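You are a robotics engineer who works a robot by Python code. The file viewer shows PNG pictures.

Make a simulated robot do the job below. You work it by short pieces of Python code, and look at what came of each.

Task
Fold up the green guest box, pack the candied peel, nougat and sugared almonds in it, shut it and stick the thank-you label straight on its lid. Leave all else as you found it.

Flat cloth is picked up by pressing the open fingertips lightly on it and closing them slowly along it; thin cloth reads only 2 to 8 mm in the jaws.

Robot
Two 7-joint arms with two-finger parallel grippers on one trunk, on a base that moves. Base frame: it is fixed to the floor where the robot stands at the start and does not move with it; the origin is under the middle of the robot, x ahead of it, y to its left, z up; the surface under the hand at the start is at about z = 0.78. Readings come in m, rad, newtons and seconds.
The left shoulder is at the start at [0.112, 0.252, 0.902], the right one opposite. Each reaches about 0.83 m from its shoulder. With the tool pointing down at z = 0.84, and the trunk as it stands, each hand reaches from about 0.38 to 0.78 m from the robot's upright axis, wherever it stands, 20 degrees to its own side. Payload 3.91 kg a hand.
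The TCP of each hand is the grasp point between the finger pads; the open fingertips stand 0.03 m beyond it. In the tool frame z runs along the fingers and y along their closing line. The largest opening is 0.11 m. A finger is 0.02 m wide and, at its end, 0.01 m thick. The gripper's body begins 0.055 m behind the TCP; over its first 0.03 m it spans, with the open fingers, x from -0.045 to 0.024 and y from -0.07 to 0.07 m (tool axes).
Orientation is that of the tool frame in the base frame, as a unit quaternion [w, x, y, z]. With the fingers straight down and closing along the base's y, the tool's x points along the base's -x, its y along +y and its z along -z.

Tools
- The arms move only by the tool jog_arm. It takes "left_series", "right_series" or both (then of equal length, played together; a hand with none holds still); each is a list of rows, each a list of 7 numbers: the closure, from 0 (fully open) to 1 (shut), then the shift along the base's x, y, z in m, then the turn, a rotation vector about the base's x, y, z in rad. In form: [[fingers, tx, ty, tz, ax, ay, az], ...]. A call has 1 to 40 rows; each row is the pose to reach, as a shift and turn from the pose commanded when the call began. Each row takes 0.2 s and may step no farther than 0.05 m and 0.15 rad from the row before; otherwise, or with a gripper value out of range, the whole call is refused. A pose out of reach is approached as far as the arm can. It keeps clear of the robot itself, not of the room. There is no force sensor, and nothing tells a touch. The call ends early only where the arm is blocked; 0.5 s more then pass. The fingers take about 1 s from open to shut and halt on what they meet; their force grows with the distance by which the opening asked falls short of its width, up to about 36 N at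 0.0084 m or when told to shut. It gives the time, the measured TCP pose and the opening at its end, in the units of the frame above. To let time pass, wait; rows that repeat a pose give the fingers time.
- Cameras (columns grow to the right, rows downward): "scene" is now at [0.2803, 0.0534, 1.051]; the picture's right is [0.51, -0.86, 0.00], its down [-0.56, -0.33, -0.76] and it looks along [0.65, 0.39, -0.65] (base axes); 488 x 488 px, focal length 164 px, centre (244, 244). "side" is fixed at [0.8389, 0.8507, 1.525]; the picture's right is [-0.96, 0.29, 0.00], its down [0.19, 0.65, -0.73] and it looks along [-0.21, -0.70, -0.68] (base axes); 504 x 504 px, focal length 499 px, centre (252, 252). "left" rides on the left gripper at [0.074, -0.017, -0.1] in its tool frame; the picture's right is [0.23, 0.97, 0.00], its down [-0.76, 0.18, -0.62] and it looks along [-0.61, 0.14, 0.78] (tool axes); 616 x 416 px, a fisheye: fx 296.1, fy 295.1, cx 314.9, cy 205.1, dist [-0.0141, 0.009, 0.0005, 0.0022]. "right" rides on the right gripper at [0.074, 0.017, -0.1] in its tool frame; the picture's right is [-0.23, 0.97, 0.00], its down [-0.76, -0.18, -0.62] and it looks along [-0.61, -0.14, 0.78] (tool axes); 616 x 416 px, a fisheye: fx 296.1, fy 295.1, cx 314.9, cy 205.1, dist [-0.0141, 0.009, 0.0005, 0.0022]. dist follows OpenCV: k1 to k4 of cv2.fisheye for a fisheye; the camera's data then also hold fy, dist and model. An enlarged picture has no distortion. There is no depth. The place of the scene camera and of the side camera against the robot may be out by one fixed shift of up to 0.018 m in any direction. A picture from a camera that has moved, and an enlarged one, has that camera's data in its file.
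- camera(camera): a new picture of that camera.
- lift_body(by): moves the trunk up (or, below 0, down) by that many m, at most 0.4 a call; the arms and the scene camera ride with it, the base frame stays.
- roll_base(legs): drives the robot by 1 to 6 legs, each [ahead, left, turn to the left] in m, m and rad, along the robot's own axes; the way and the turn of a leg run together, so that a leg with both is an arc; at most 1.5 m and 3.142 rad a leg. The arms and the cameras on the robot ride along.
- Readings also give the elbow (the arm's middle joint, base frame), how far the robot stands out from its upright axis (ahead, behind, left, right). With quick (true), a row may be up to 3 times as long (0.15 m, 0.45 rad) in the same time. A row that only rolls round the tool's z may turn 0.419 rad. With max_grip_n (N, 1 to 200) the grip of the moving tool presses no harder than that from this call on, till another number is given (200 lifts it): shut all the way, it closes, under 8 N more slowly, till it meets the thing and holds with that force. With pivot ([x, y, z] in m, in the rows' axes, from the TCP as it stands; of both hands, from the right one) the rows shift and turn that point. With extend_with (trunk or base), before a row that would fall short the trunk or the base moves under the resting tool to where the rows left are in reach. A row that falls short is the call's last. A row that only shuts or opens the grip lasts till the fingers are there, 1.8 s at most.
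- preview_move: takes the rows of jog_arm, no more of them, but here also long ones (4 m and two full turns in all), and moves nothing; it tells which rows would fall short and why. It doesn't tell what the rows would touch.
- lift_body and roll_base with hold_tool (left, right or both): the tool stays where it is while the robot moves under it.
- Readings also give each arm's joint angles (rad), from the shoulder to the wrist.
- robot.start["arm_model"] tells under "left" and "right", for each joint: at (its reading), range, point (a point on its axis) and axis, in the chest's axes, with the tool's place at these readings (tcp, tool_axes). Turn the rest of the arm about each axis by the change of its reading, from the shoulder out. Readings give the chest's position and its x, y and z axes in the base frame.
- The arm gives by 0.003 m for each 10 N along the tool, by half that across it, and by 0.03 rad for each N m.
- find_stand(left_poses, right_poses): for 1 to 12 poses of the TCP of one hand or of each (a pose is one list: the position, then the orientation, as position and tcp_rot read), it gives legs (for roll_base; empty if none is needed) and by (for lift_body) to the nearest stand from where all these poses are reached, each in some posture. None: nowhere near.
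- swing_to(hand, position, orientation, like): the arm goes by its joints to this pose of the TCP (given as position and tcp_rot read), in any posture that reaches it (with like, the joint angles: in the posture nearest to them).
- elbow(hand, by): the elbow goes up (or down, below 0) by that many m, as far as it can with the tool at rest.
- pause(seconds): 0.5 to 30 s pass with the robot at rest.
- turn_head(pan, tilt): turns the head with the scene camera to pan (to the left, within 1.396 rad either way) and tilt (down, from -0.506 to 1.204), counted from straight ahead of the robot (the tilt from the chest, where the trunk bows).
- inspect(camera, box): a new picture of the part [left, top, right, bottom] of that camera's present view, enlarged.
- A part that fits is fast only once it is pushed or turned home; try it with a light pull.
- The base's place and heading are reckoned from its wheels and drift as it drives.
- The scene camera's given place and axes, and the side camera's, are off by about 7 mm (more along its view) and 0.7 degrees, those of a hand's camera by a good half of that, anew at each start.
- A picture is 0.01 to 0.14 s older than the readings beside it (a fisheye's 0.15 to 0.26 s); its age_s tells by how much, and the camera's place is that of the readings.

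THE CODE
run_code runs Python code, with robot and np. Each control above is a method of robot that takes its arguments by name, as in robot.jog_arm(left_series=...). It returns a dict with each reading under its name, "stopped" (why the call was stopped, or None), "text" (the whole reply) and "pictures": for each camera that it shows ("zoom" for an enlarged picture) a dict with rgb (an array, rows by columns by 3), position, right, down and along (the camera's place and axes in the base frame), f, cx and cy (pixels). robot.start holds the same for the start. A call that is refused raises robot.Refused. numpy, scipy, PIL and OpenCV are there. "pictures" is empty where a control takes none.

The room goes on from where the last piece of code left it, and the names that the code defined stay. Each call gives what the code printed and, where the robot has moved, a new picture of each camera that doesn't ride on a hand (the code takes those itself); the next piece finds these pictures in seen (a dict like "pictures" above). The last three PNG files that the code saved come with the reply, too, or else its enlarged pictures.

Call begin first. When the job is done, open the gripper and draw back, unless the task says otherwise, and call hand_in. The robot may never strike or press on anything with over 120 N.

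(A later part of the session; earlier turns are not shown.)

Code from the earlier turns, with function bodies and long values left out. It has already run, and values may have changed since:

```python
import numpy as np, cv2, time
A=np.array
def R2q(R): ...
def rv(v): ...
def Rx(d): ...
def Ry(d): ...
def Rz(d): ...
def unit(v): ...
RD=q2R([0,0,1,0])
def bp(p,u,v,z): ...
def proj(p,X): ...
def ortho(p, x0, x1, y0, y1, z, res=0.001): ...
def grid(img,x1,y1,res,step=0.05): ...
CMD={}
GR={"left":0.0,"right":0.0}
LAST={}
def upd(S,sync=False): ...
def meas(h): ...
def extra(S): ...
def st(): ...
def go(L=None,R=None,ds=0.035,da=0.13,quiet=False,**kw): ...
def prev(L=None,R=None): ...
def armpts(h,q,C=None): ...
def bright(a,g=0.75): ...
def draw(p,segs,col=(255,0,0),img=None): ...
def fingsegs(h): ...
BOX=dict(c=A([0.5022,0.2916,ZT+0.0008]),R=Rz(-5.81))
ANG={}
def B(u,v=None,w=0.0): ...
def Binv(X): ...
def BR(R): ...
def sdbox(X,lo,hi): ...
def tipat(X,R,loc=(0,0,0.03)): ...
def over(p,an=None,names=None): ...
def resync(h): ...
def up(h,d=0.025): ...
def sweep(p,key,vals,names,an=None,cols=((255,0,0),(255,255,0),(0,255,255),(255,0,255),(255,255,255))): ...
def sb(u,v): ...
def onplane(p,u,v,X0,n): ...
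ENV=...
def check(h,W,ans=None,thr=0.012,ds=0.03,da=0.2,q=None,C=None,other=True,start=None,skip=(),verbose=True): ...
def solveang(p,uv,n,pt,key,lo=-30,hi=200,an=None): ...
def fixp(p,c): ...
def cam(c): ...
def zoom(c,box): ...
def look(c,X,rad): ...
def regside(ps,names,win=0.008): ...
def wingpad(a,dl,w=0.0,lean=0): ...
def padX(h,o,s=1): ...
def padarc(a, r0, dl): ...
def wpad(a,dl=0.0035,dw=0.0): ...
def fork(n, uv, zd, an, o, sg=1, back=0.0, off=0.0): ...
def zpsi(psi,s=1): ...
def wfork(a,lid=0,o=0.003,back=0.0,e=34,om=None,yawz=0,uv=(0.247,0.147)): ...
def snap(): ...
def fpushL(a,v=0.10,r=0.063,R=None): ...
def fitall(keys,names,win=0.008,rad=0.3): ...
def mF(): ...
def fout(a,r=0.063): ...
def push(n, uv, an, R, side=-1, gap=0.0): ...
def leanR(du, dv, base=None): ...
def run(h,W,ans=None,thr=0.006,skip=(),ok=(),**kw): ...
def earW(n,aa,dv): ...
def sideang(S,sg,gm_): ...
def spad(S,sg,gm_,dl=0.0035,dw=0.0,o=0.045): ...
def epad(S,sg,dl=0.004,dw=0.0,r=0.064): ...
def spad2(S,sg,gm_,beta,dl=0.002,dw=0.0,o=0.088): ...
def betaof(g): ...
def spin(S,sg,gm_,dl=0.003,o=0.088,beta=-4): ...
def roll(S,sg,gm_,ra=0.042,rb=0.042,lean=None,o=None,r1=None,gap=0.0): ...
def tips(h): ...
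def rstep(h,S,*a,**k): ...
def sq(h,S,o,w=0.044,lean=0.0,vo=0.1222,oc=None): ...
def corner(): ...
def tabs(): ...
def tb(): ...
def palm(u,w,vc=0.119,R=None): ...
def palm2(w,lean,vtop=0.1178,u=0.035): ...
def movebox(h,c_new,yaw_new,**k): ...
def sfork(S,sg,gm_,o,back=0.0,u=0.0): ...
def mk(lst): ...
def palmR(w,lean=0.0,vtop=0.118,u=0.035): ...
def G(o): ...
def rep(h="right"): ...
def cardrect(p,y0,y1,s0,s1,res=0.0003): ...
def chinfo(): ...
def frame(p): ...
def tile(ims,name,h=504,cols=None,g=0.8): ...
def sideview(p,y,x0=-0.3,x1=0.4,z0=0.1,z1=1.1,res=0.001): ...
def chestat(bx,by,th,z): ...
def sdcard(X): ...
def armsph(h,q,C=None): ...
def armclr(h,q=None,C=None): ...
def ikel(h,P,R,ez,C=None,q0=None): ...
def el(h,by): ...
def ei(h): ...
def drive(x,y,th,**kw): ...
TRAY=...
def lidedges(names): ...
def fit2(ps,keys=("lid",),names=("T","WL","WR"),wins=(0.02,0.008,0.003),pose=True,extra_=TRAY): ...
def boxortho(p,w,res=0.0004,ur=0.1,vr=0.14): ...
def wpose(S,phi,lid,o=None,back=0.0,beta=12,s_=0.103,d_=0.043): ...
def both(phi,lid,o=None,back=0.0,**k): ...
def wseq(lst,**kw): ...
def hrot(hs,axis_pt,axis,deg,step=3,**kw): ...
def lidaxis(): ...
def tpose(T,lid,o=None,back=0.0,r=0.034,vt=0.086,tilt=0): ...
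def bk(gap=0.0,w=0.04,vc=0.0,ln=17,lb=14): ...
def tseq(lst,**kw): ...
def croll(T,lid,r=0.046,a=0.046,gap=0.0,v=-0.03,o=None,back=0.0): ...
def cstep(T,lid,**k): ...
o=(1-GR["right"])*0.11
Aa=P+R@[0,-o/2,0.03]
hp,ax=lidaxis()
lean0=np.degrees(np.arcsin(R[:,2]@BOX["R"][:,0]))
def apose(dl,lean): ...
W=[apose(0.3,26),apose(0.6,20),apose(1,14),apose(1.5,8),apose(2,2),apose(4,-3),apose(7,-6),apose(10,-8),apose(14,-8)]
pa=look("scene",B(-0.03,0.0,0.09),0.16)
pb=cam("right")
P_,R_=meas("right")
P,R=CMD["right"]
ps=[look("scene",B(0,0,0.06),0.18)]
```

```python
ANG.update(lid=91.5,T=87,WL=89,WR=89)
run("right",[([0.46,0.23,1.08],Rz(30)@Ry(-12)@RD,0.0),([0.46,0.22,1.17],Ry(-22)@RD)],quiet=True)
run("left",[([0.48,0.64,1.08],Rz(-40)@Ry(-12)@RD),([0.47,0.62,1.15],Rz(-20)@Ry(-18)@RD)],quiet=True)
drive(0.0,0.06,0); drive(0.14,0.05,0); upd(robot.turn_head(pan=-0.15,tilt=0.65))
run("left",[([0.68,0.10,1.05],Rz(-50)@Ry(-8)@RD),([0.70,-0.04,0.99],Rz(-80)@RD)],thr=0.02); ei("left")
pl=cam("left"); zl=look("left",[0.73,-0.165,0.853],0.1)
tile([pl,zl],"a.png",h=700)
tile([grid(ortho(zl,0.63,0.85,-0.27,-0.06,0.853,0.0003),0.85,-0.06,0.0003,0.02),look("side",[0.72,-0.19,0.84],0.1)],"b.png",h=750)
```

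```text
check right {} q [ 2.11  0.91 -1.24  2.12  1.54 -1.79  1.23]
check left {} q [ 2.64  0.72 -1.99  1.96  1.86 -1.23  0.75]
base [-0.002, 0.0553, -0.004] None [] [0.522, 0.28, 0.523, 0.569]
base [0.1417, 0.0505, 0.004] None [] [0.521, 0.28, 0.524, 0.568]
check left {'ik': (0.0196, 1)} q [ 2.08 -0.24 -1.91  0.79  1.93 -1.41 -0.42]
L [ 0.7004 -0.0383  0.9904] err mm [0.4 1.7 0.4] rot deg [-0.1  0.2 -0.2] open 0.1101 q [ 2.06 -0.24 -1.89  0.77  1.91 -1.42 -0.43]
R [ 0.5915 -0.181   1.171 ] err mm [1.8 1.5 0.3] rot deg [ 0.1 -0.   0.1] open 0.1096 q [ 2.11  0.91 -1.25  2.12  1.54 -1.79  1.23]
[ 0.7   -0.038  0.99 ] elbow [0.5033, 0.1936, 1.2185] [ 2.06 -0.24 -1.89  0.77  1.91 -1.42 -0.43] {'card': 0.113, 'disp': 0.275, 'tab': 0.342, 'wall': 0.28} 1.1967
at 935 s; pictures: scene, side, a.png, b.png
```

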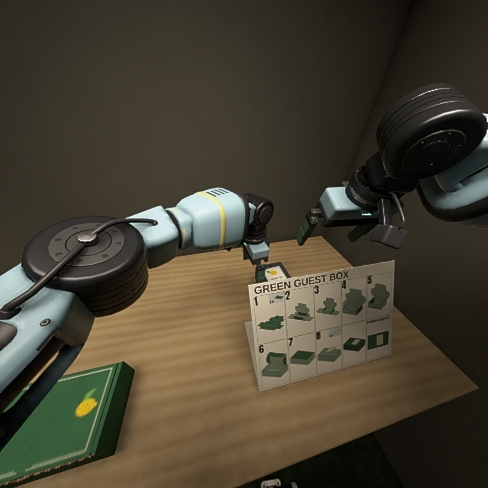

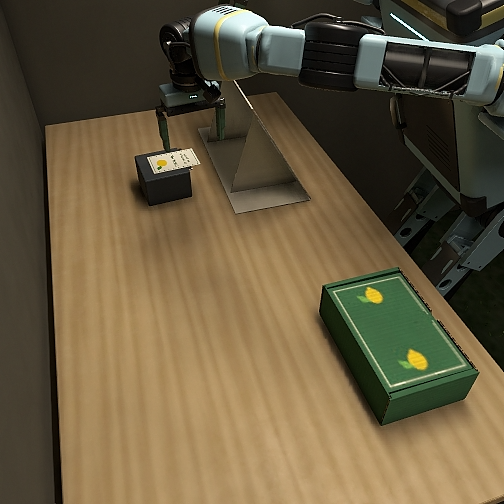

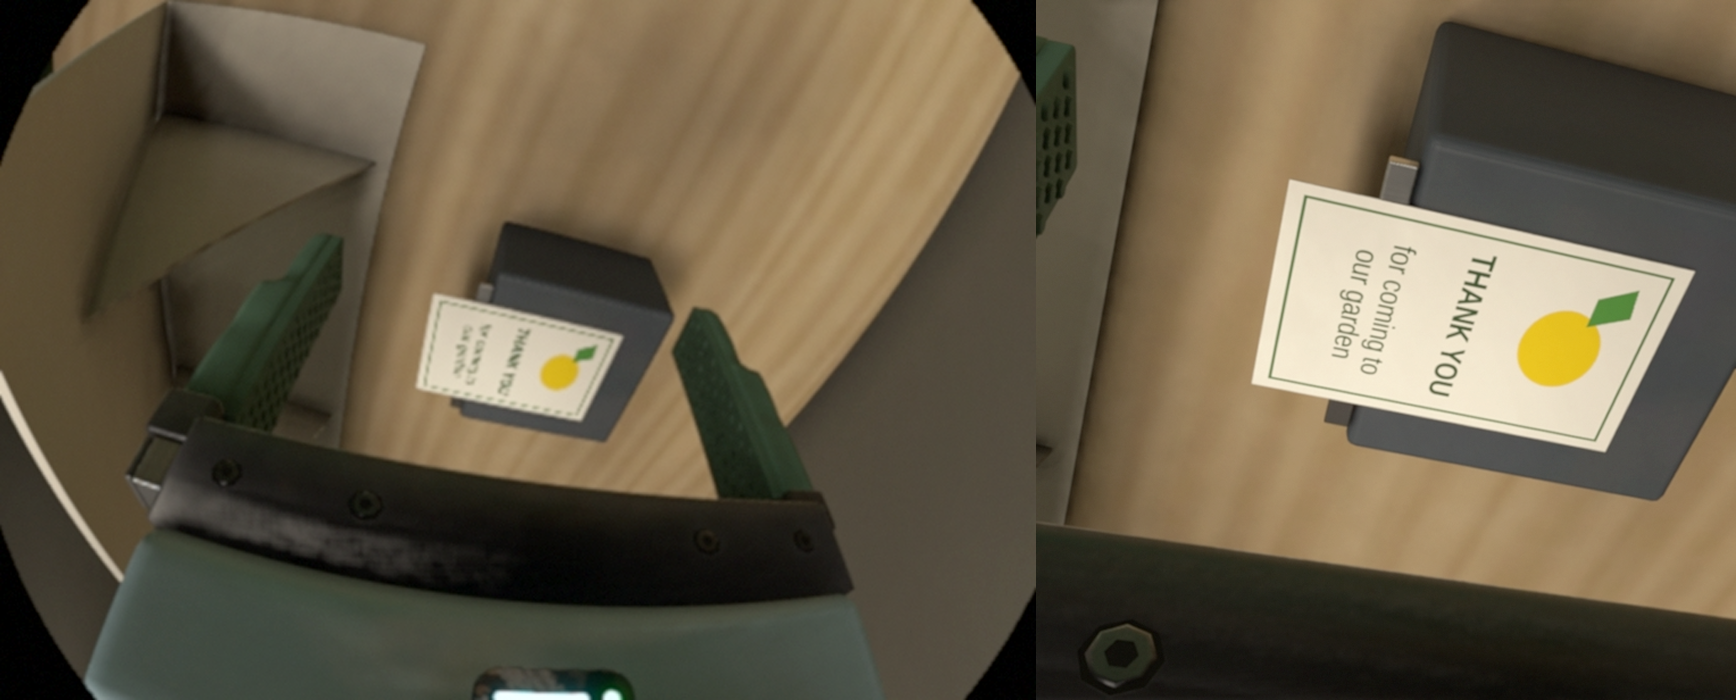

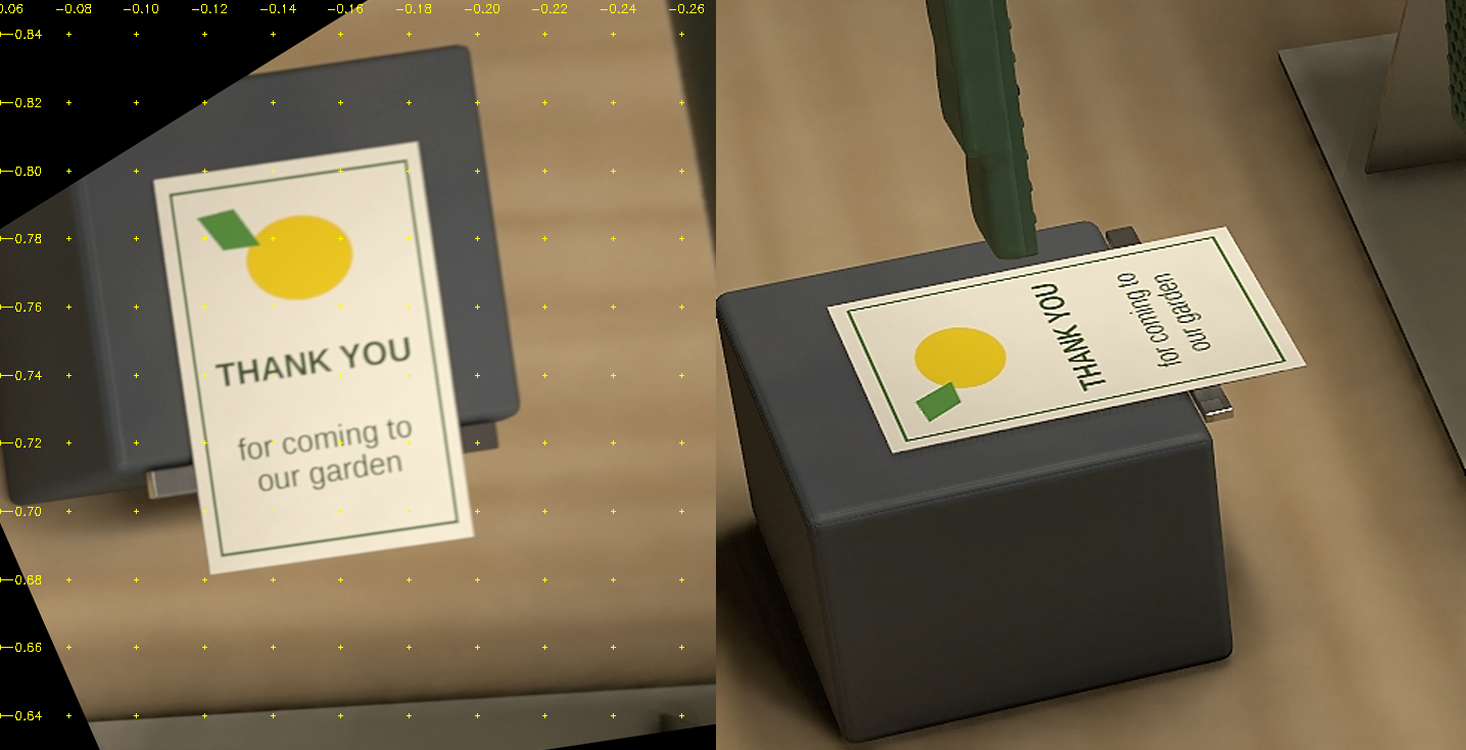

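```python
def labcorners(p,guess,z=None,thr=None):
    # fit the four edges of the bright label near the guessed corners; returns pixel corners
    g=cv2.GaussianBlur(p["rgb"].astype(np.float32).min(-1),(0,0),0.8); uv=proj(p,A(guess)); cen=uv.mean(0); L=[]
    for a,b in zip(uv,np.roll(uv,-1,0)):
        e=unit(b-a); n=A([e[1],-e[0]]); n=n if n@((a+b)/2-cen)>0 else -n; pts=[]; wn=max(np.linalg.norm(uv[1]-uv[0])*0.04,5)
        for t in np.linspace(0.08,0.92,30):
            ts=np.linspace(-wn,wn,61); q=(a+(b-a)*t+ts[:,None]*n).astype(np.float32); s=cv2.remap(g,q[None,:,0],q[None,:,1],cv2.INTER_LINEAR)[0]
            d=-np.gradient(s); j=np.argmax(d); w=np.clip(d-0.5*d[j],0,None)*(np.abs(np.arange(61)-j)<8); pts.append(a+(b-a)*t+n*(w@ts)/w.sum())
        vx,vy,x0,y0=cv2.fitLine(A(pts,np.float32),cv2.DIST_HUBER,0,0.01,0.01)[:,0]; L.append(np.cross([x0,y0,1.],[x0+vx,y0+vy,1.]))
    c=[np.cross(L[i-1],L[i]) for i in range(4)]; return A([k[:2]/k[2] for k in c])
Lg=A([[0.7975,-0.105,0.853],[0.8085,-0.183,0.853],[0.6925,-0.199,0.853],[0.6815,-0.1215,0.853]])
c1=labcorners(zl,Lg); print(np.round([bp(zl,*c,0.853) for c in c1],4))
def lpose(al,tip,z,o=None,back=0.0,pitch=0.0,yawl=8.0):
    R=Rz(yawl+90-al)@Rx(-90+pitch)@RD; return (tipat(A([tip[0],tip[1],z]),R,(0,0,0.03+back)),R,None if o is None else G(o))
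DISP=dict(c=A([0.775,-0.143]),yaw=8.0)
ENV["disp"]=lambda X:sdbox((X-[DISP["c"][0],DISP["c"][1],0])@Rz(DISP["yaw"]),(-0.055,-0.06,0.7),(0.055,0.06,0.854))
tip=A([0.6905,-0.145])
W=[([0.70,0.06,0.99],Rz(-50)@RD,G(0.03)),([0.69,0.05,0.95],Rz(-10)@Rx(-40)@RD),lpose(80,tip,0.90,None,0.10,pitch=12),lpose(80,tip,0.856,None,0.06),lpose(80,tip,0.856)]
check("left",W,thr=0.03); prev(L=W)
```

```text
[[ 0.7973 -0.1049  0.853 ]
 [ 0.8087 -0.1826  0.853 ]
 [ 0.6926 -0.1992  0.853 ]
 [ 0.6814 -0.1216  0.853 ]]
check left {'ik': (0.019, 3), 'hand-card': (-0.0392, 4), 'hand-disp': (0.0191, 4), 'arm-tab': (0.018, 4), 'hand-tab': (0.018, 3), 'F-arm': (-0.0124, 3), 'lid-arm': (-0.0162, 3), 'T-arm': (-0.0062, 3), 'eFR-arm': (-0.02, 3), 'eBR-arm': (0.0161, 3), 'SR-arm': (-0.0251, 3), 'rR-arm': (-0.0251, 3), 'IR-arm': (-0.021, 3), 'WR-arm': (-0.0162, 3)} q [ 0.98 -0.05 -0.92  0.96  2.3  -0.52 -0.31]
every row is in reach
at 935 s; pictures: scene, side
```

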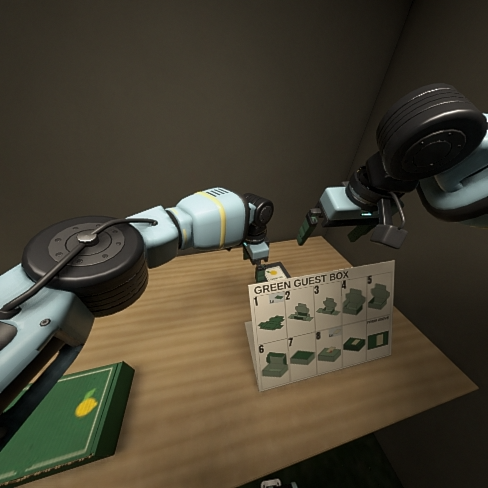

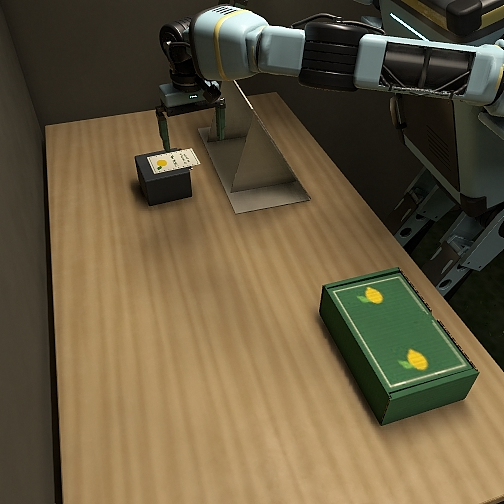

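```python
k=416/700
for n,(u,v) in dict(base_back_left=(424,46),gusset_foot_back=(374,163),gusset_foot_front=(160,118),base_front_left=(168,3)).items(): print(n,bp(pl,u*k,v*k,0.782))
ph=cam("scene")
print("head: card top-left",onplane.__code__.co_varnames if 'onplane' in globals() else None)
print(bp(ph,259.5,390.5,0.781),bp(ph,391.5,356,0.781),bp(ph,249,287,1.047),bp(ph,394.5,261,1.047))
for bx,by,z in [(0.14,0.05,1.195),(0.17,0.0,1.195),(0.17,0.0,1.13)]:
  C=chestat(bx,by,0,z); q=A([1.2,0,-1.2,1.0,2.4,-0.5,-0.4]); print(bx,by,z)
  for al,pit in ((80,0),(90,0)):
    w=lpose(al,tip,0.856,0.03,0.04,pit)
    for ez in (0.95,1.0,1.05):
        q,e=ikel("left",w[0],w[1],ez,C,q); S_,r_=armsph("left",q,C); d=(sdbox(Binv(S_),(-.08,-.123,0),(.08,.123,.082))-r_).min()
        print("  ",al,np.round(armpts("left",q,C)[3],3),round(e,4),"box",round(d,3),armclr("left",q,C),np.round(q,2))
```

```text
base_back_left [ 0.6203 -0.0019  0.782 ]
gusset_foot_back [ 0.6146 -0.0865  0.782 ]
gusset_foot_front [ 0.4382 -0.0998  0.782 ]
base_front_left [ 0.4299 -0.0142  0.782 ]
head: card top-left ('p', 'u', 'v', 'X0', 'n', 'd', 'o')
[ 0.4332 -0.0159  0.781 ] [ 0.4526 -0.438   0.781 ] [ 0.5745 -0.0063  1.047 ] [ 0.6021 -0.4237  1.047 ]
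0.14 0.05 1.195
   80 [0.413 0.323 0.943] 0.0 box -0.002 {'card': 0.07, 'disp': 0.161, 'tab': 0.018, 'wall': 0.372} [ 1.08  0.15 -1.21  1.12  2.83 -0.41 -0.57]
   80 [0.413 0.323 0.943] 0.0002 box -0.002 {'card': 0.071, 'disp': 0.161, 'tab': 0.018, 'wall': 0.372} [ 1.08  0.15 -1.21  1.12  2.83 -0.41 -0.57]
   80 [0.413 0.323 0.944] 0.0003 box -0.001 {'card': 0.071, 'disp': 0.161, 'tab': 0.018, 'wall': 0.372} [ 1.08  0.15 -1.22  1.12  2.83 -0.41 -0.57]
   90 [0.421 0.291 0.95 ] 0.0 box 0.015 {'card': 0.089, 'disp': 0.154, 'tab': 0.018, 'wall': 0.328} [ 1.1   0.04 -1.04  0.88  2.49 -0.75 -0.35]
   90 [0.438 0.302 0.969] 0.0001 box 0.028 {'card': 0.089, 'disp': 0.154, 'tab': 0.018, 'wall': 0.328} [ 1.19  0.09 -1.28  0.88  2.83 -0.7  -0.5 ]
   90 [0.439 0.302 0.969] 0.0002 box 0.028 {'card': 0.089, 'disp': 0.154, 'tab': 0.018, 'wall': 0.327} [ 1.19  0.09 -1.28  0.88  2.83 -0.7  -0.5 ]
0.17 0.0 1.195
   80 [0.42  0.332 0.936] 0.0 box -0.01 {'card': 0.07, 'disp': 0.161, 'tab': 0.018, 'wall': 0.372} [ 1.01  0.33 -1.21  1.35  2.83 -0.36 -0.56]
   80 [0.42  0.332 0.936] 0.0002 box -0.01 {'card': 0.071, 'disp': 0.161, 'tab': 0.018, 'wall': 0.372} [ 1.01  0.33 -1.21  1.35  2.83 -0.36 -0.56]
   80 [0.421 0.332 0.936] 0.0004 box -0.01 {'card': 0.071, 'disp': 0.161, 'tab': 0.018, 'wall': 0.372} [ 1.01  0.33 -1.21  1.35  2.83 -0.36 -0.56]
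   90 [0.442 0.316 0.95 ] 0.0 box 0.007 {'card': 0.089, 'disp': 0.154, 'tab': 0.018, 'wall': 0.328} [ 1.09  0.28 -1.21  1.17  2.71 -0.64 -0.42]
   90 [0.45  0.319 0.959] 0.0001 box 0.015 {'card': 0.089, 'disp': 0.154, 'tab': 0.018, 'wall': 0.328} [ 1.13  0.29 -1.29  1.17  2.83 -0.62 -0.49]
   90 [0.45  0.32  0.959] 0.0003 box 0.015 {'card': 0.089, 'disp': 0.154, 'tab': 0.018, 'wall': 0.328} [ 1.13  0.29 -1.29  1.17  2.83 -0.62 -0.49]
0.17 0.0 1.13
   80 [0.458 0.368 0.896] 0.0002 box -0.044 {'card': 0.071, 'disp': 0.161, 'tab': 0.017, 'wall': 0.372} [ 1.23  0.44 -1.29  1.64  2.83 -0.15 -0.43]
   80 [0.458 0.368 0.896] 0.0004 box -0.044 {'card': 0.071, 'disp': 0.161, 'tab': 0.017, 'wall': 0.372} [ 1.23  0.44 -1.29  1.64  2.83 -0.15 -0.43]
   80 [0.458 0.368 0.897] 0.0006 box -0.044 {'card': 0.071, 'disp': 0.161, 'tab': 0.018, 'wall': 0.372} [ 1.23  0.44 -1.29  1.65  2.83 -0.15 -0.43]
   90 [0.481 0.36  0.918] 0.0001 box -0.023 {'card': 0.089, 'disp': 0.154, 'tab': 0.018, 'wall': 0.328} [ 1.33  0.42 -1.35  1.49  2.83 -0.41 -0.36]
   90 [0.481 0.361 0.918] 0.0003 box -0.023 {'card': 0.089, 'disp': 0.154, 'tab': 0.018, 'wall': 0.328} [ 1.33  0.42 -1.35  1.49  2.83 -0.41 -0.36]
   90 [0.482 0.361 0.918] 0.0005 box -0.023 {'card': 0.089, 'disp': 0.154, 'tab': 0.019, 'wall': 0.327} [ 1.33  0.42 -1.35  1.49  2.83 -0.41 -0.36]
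at 935 s; pictures: none, as the robot has not moved
```

```python
CARD=dict(o=A([0.4315,-0.014,0]),yaw=2.8)
def sdcard(X):
    Xl=(X-CARD["o"])@Rz(CARD["yaw"]); Q=Xl[:,[0,2]]
    def poly(V,y0,y1):
        V=A(V); d=np.full(len(X),9.); ins=np.ones(len(X),bool)
        for a,b in zip(V,np.roll(V,-1,0)):
            e=b-a; t=np.clip((Q-a)@e/(e@e),0,1); d=np.minimum(d,np.linalg.norm(Q-a-t[:,None]*e,axis=1)); ins&=(e[0]*(Q-a)[:,1]-e[1]*(Q-a)[:,0])<0
        d=np.where(ins,-d,d); dy=np.maximum(Xl[:,1]-y1,y0-Xl[:,1]); return np.hypot(np.maximum(d,0),np.maximum(dy,0))+np.minimum(np.maximum(d,dy),0)
    return np.min([poly([(0,.78),(.15,1.049),(.156,1.047),(.006,.78)],-.425,0.002),poly([(0,.78),(.12,.99),(.182,.78)],-.345,-.08),poly([(0,.78),(0,.784),(.19,.784),(.19,.78)],-.425,0.002)],0)
ENV["card"]=sdcard; ENV["wall"]=lambda X:np.minimum(1.04-X[:,0],X[:,1]+0.645)
FL=Rz(180)
def lpose(al,tip,z,o=None,back=0.0,pitch=0.0,yawl=8.2):
    R=Rz(yawl+90-al)@Rx(-90+pitch)@RD@FL; return (tipat(A([tip[0],tip[1],z]),R,(0,0,0.03+back)),R,None if o is None else G(o))
for bx,by,z in [(0.14,0.05,1.195),(0.17,0.02,1.195)]:
  C=chestat(bx,by,0,z); q=A([1.4,0,-1.7,1.0,0.0,0.7,-0.8]); print(bx,by,z)
  for al,pit in ((75,0),(90,0)):
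    w=lpose(al,tip,0.856,0.03,0.04,pit)
    for ez in (0.97,1.02,1.07):
        q,e=ikel("left",w[0],w[1],ez,C,q); S_,r_=armsph("left",q,C); d=(sdbox(Binv(S_),(-.08,-.123,0),(.08,.123,.082))-r_).min()
        print("  ",al,np.round(armpts("left",q,C)[3],3),round(e,4),"box",round(d,3),armclr("left",q,C),np.round(q,2))
im=draw(ph,[A([[0,0,.78],[.15,0,1.049],[.15,-.425,1.049],[0,-.425,.78],[0,0,.78]])@Rz(CARD["yaw"]).T+CARD["o"]],img=bright(ph)); tile([im],"a.png",h=800,g=1)
```

```text
0.14 0.05 1.195
   75 [0.437 0.338 0.97 ] 0.0 box 0.024 {'card': 0.064, 'disp': 0.165, 'tab': 0.018, 'wall': 0.394} [ 1.21  0.2  -1.52  1.21  0.71  0.33 -1.37]
   75 [0.474 0.329 1.02 ] 0.0 box 0.069 {'card': 0.064, 'disp': 0.165, 'tab': 0.018, 'wall': 0.394} [ 1.43  0.17 -1.9   1.21  1.32  0.53 -1.67]
   75 [0.499 0.298 1.07 ] 0.0 box 0.104 {'card': 0.064, 'disp': 0.165, 'tab': 0.018, 'wall': 0.394} [ 1.63  0.06 -2.27  1.21  1.68  0.77 -1.7 ]
   90 [0.44  0.304 0.971] 0.0 box 0.029 {'card': 0.082, 'disp': 0.154, 'tab': 0.018, 'wall': 0.329} [ 1.2   0.09 -1.31  0.89 -0.26  0.68 -0.52]
   90 [0.475 0.304 1.02 ] 0.0 box 0.075 {'card': 0.082, 'disp': 0.154, 'tab': 0.018, 'wall': 0.329} [ 1.43  0.09 -1.83  0.89  0.52  0.72 -0.9 ]
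   90 [0.497 0.271 1.07 ] 0.0 box 0.114 {'card': 0.082, 'disp': 0.154, 'tab': 0.018, 'wall': 0.329} [ 1.64 -0.03 -2.38  0.89  1.21  0.91 -1.13]
0.17 0.02 1.195
   75 [0.457 0.349 0.97 ] 0.0 box 0.023 {'card': 0.064, 'disp': 0.165, 'tab': 0.018, 'wall': 0.394} [ 1.2   0.32 -1.56  1.39  0.94  0.32 -1.61]
   75 [0.497 0.339 1.02 ] 0.0 box 0.066 {'card': 0.064, 'disp': 0.165, 'tab': 0.018, 'wall': 0.394} [ 1.43  0.29 -1.91  1.39  1.41  0.54 -1.83]
   75 [0.527 0.308 1.07 ] 0.0 box 0.102 {'card': 0.064, 'disp': 0.165, 'tab': 0.018, 'wall': 0.394} [ 1.63  0.18 -2.24  1.39  1.69  0.78 -1.84]
   90 [0.464 0.327 0.971] 0.0 box 0.025 {'card': 0.082, 'disp': 0.154, 'tab': 0.018, 'wall': 0.329} [ 1.2   0.25 -1.41  1.14 -0.11  0.58 -0.61]
   90 [0.5   0.324 1.02 ] 0.0 box 0.07 {'card': 0.082, 'disp': 0.154, 'tab': 0.018, 'wall': 0.329} [ 1.42  0.24 -1.83  1.14  0.57  0.64 -1.01]
   90 [0.528 0.296 1.07 ] 0.0 box 0.108 {'card': 0.082, 'disp': 0.154, 'tab': 0.018, 'wall': 0.329} [ 1.63  0.14 -2.24  1.14  1.11  0.82 -1.25]
at 935 s; pictures: a.png
```

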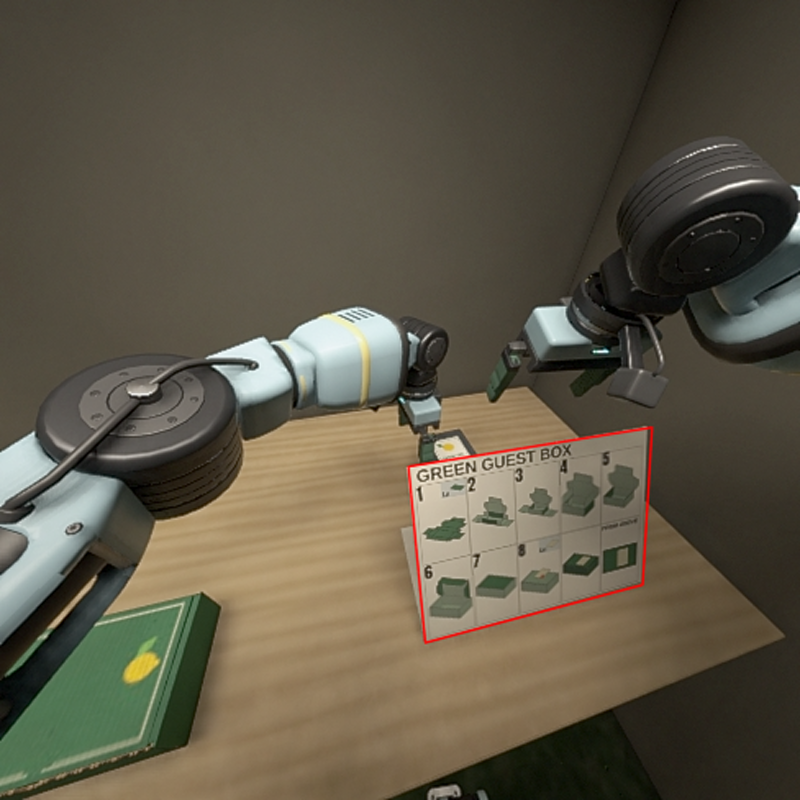

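```python
run("left",[([0.70,0.08,1.04],Rz(-70)@RD,G(0.03)),([0.68,0.27,1.10],Rz(-60)@Ry(-15)@RD)],thr=0.02,quiet=True)
w=lpose(85,(0.70,0.21),1.10); q,e=ikel("left",w[0],w[1],1.2,None,[1.6,0.5,-1.7,1.3,0.3,0.8,-0.9]); print(np.round(q,2),e,np.round(armpts("left",q),2))
def swing(h,P,R,like):
    S=robot.swing_to(hand=h,position=[float(x) for x in P],orientation=R2q(R),like=[float(x) for x in like]); upd(S); CMD[h]=meas(h); print(S["stopped"],[l for l in extra(S) if "joints allow" not in l]); ei(h)
swing("left",w[0],w[1],q)
```

```text
check left {'ik': (0.0197, 0)} q [ 2.35  0.79 -1.87  1.67  1.91 -1.29 -0.23]
[ 2.06  0.99 -2.    1.62  0.4   0.79 -0.48] 1.841042005808487e-07 [[0.19 0.23 1.19]
 [0.19 0.3  1.19]
 [0.24 0.38 1.19]
 [0.39 0.57 1.2 ]
 [0.49 0.54 1.17]
 [0.65 0.42 1.1 ]
 [0.66 0.37 1.1 ]]
None []
[0.693 0.238 1.1  ] elbow [0.3947, 0.5656, 1.2016] [ 2.08  0.99 -2.03  1.63  0.42  0.79 -0.49] {'card': 0.378, 'disp': 0.516, 'tab': 0.261, 'wall': 0.333} 1.1932
at 941 s; pictures: scene, side
```

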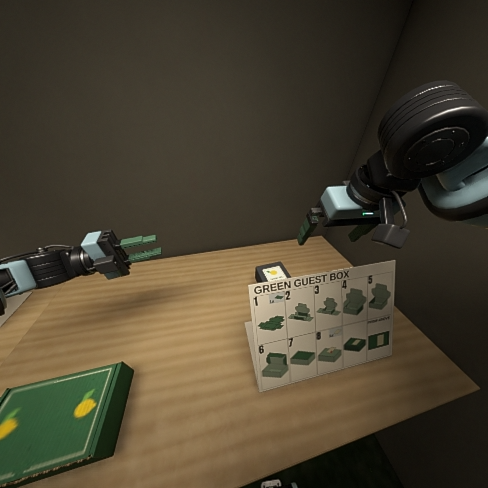

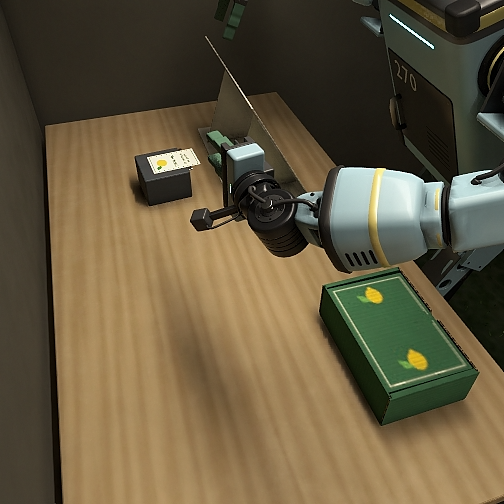

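```python
def boxclr(h):
    S_,r_=armsph(h,A(LAST[h+"_joint angles"])); return round(float((sdbox(Binv(S_),(-.08,-.123,0),(.08,.123,.082))-r_).min()),3)
for w in [lpose(88,(0.69,0.08),1.02),lpose(88,tip,0.95,None,0.11),lpose(88,tip,0.90,None,0.07)]:
    run("left",[w],thr=0.03,quiet=True); ei("left"); print("box",boxclr("left"))
z2=look("left",[0.73,-0.15,0.853],0.085)
Lq=Lg.copy(); Lq[:,2]=0.855
tile([draw(z2,[list(Lg)+[Lg[0]]],img=bright(z2)),cam("left")],"a.png",h=650,g=1)
```

```text
check left {'ik': (0.0199, 0)} q [ 1.82  0.72 -1.9   1.59  0.54  0.62 -0.75]
[0.684 0.111 1.021] elbow [0.4563, 0.5023, 1.1458] [ 1.81  0.72 -1.89  1.6   0.52  0.62 -0.73] {'card': 0.251, 'disp': 0.369, 'tab': 0.183, 'wall': 0.331} 1.1945
box 0.138
check left {'ik': (0.0199, 0)} q [ 1.57  0.45 -1.76  1.46  0.57  0.47 -0.94]
[ 0.666 -0.007  0.95 ] elbow [0.4818, 0.4211, 1.0725] [ 1.59  0.45 -1.78  1.47  0.6   0.47 -0.96] {'card': 0.148, 'disp': 0.242, 'tab': 0.113, 'wall': 0.349} 1.1945
box 0.083
check left {'ik': (0.0199, 0)} q [ 1.5   0.28 -1.79  1.23  0.59  0.54 -0.98]
[ 0.673 -0.045  0.899] elbow [0.4823, 0.3669, 1.0402] [ 1.5   0.29 -1.78  1.24  0.57  0.54 -0.97] {'card': 0.129, 'disp': 0.191, 'tab': 0.063, 'wall': 0.343} 1.1945
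box 0.066
at 944 s; pictures: scene, side, a.png
```

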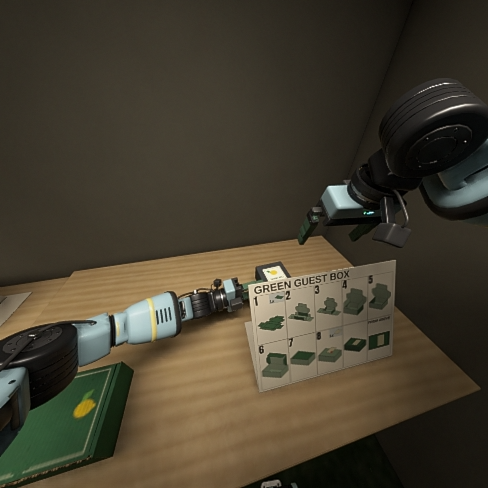

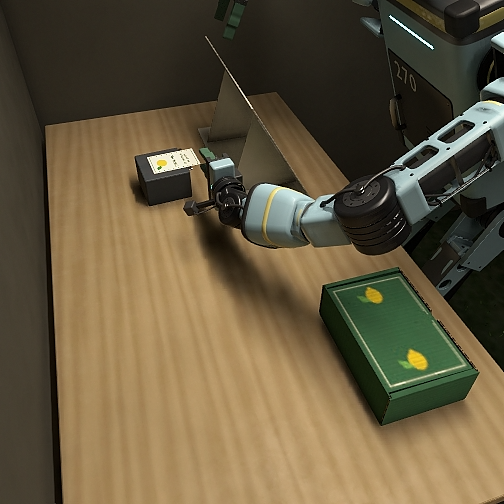

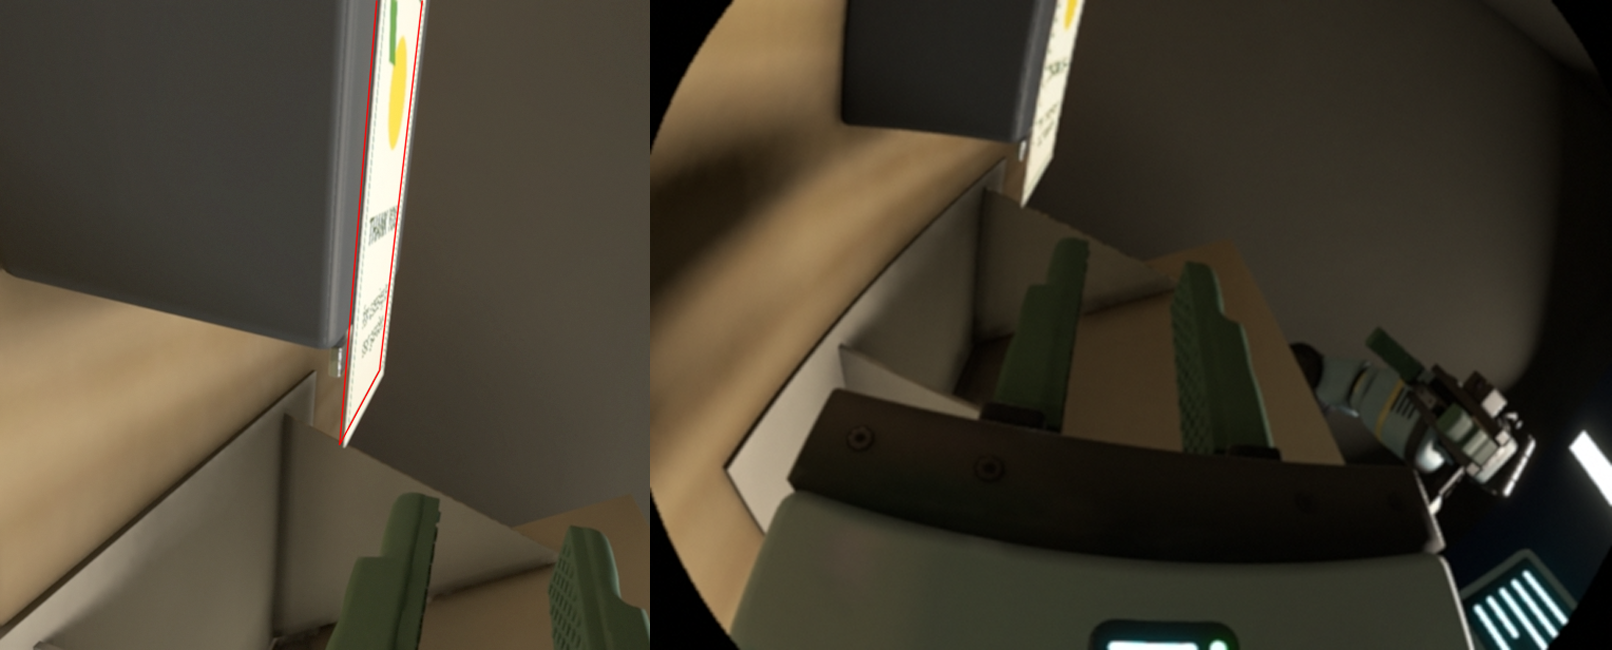

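```python
la=A([np.cos(np.radians(8.2)),np.sin(np.radians(8.2))]); lb=A([-la[1],la[0]])
tip=A([0.6810,-0.1215])+0.007*la-0.026*lb
el("left",0.02); resync("left")
run("left",[lpose(88,tip,0.8545,0.022,0.04)],thr=0.03); ei("left"); print("box",boxclr("left"))
z3=look("left",[0.69,-0.125,0.854],0.035)
def labsegs(z): 
    L=Lg.copy(); L[:,2]=z; return [list(L)+[L[0]]]
im=draw(z3,labsegs(0.853),(255,0,0),bright(z3)); im=draw(z3,labsegs(0.856),(0,255,255),im); im=draw(z3,fingsegs("left"),(255,255,0),im)
tile([im,look("side",[0.68,-0.14,0.85],0.08)],"a.png",h=850,g=1)
```

```text
elbow left [0.4931, 0.3641, 1.0592] [ 1.57  0.27 -1.91  1.24  0.78  0.58 -1.09] [] {'card': 0.13, 'disp': 0.191, 'tab': 0.064, 'wall': 0.343}
check left {'ik': (0.0197, 0), 'hand-card': (0.0235, 0), 'hand-disp': (0.0195, 0), 'arm-tab': (0.0165, 0), 'hand-tab': (0.0165, 0)} q [ 1.48  0.1  -1.94  0.96  0.75  0.69 -1.05]
L [ 0.679  -0.078   0.8581] err mm [-0.2 -0.7  3.6] rot deg [-0.   0.1 -0.1] open 0.022 q [ 1.48  0.1  -1.93  0.97  0.73  0.68 -1.04]
R [ 0.5907 -0.1837  1.1712] err mm [ 1.  -1.2  0.5] rot deg [ 0.1 -0.   0.1] open 0.1096 q [ 2.13  0.91 -1.24  2.12  1.54 -1.79  1.24]
[ 0.679 -0.078  0.858] elbow [0.4855, 0.3085, 1.0269] [ 1.48  0.1  -1.93  0.97  0.73  0.68 -1.04] {'card': 0.079, 'disp': 0.155, 'tab': 0.02, 'wall': 0.336} 1.1949
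box 0.079
at 947 s; pictures: scene, side, a.png
```

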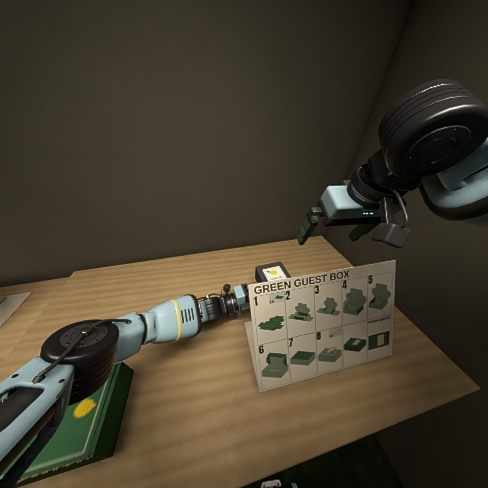

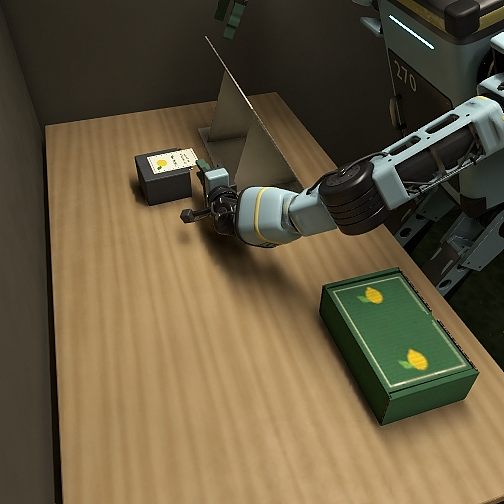

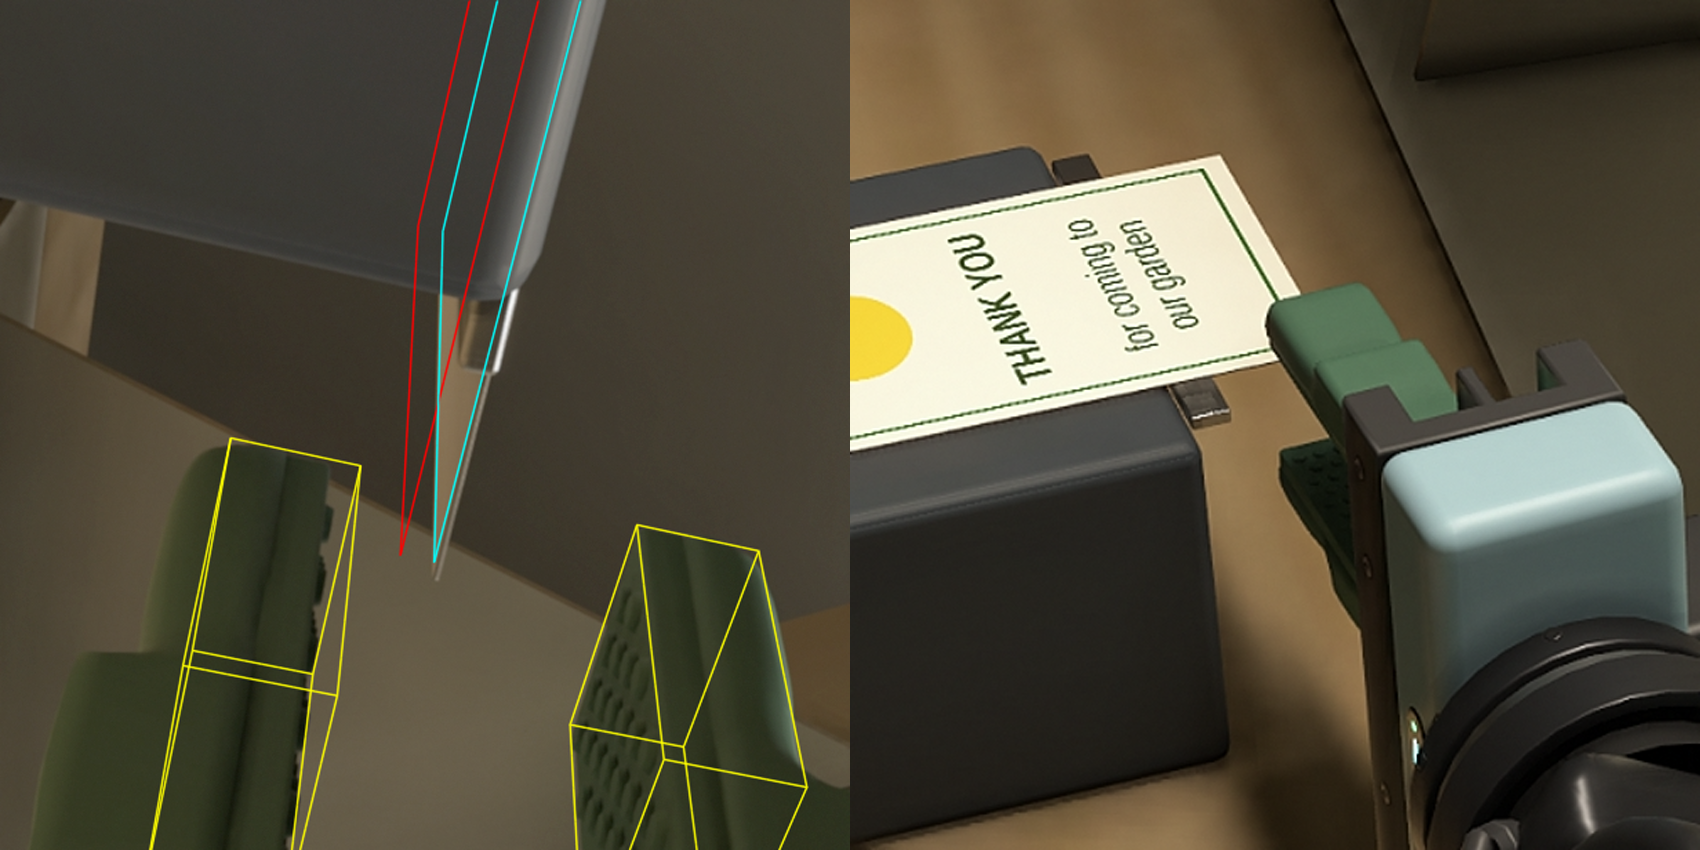

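```python
upd(robot.pause(seconds=1.0)); st()
z3=look("left",[0.69,-0.125,0.854],0.035); print(z3["position"],meas("left")[0]+meas("left")[1]@[0.074,-0.017,-0.1])
im=draw(z3,labsegs(0.853),(255,0,0),bright(z3)); im=draw(z3,labsegs(0.856),(0,255,255),im); im=draw(z3,fingsegs("left"),(255,255,0),im)
tile([im,look("side",[0.63,0.08,0.83],0.17),look("scene",[0.63,0.08,0.83],0.17)],"a.png",h=630,g=1)
```

```text
L [ 0.6799 -0.0769  0.8555] err mm [0.7 0.4 1. ] rot deg [0.1 0.2 0. ] open 0.022 q [ 1.48  0.1  -1.93  0.97  0.73  0.68 -1.04]
R [ 0.5908 -0.1838  1.1709] err mm [ 1.1 -1.3  0.2] rot deg [ 0.1 -0.   0.1] open 0.1096 q [ 2.13  0.91 -1.24  2.12  1.54 -1.79  1.23]
[0.7434 0.0374 0.8366] [0.7349 0.0347 0.8385]
at 948 s; pictures: scene, side, a.png
```

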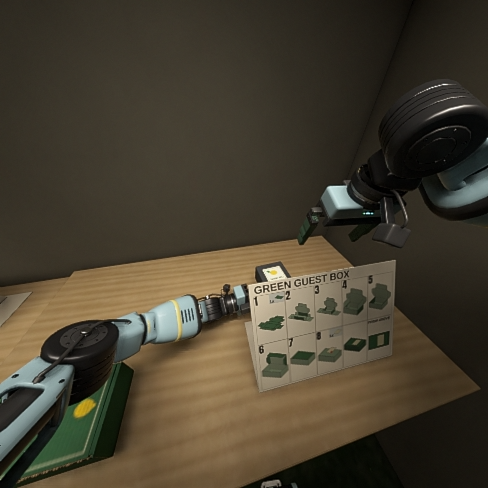

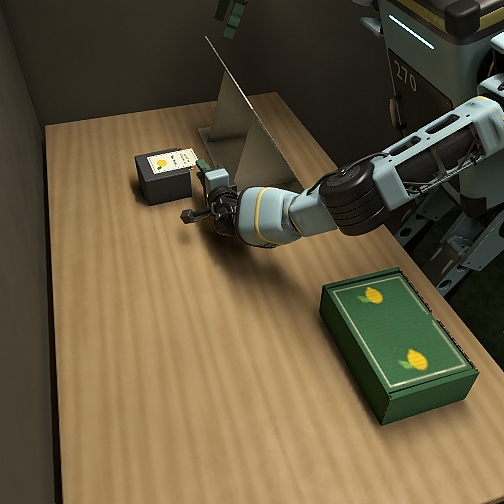

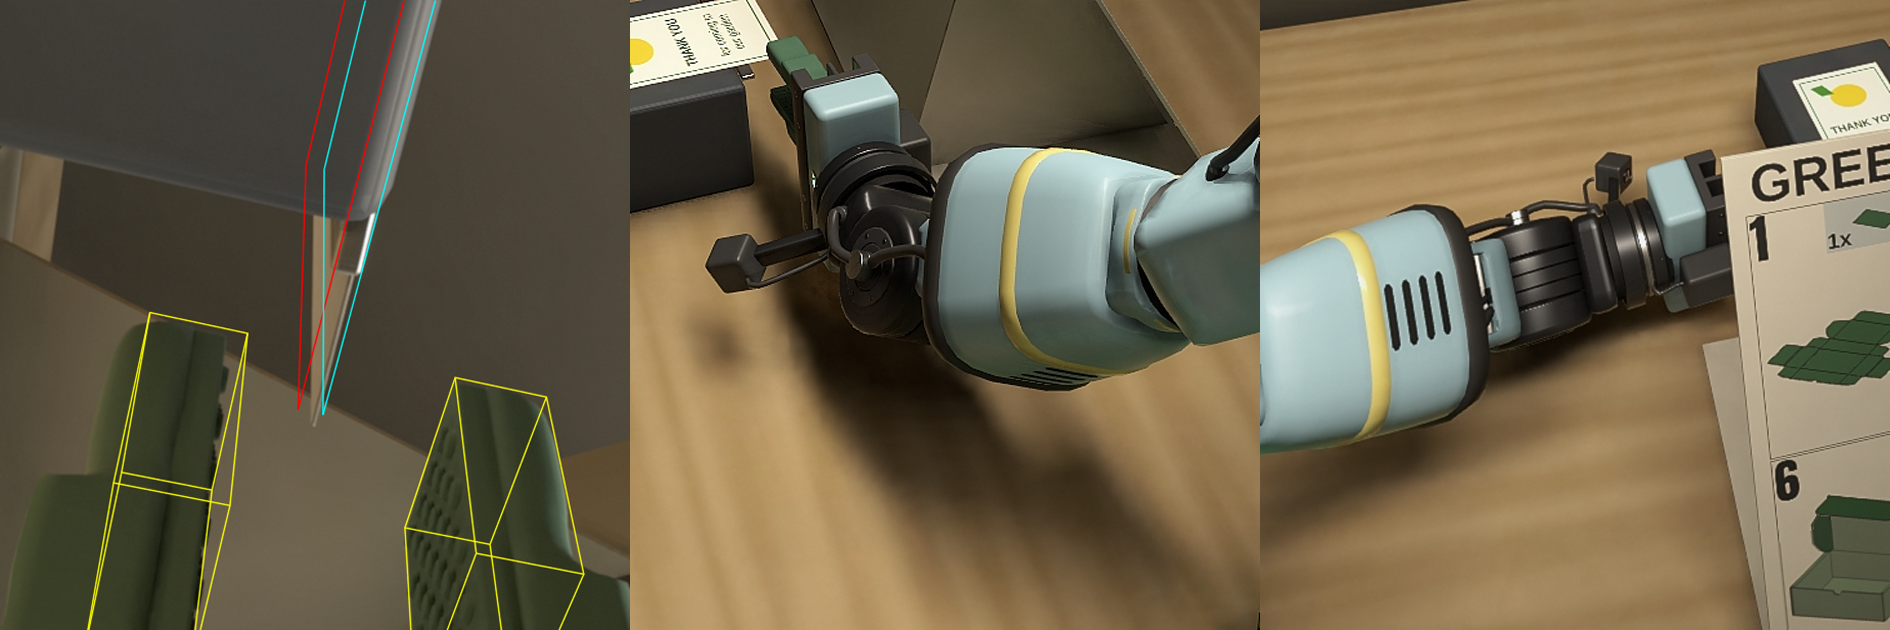

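```python
go(L=[lpose(88,tip,0.8555,None,0.0)],ds=0.01,quiet=True); upd(robot.pause(seconds=1.0)); st(); ei("left")
z3=look("left",[0.692,-0.13,0.855],0.03)
tile([draw(z3,fingsegs("left"),(255,255,0),bright(z3,0.6)),look("side",[0.66,-0.17,0.85],0.07)],"a.png",h=850,g=1)
```

```text
L [ 0.6866 -0.1168  0.8554] err mm [ 0.3 -0.1 -0.1] rot deg [0.1 0.2 0. ] open 0.022 q [ 1.46 -0.04 -1.93  0.79  0.71  0.7  -0.98]
R [ 0.5908 -0.1838  1.1709] err mm [ 1.1 -1.3  0.2] rot deg [ 0.1 -0.   0.1] open 0.1096 q [ 2.13  0.91 -1.24  2.12  1.54 -1.79  1.23]
[ 0.687 -0.117  0.855] elbow [0.4802, 0.2641, 1.026] [ 1.46 -0.04 -1.93  0.79  0.71  0.7  -0.98] {'card': 0.049, 'disp': 0.114, 'tab': 0.019, 'wall': 0.33} 1.1948
at 950 s; pictures: scene, side, a.png
```

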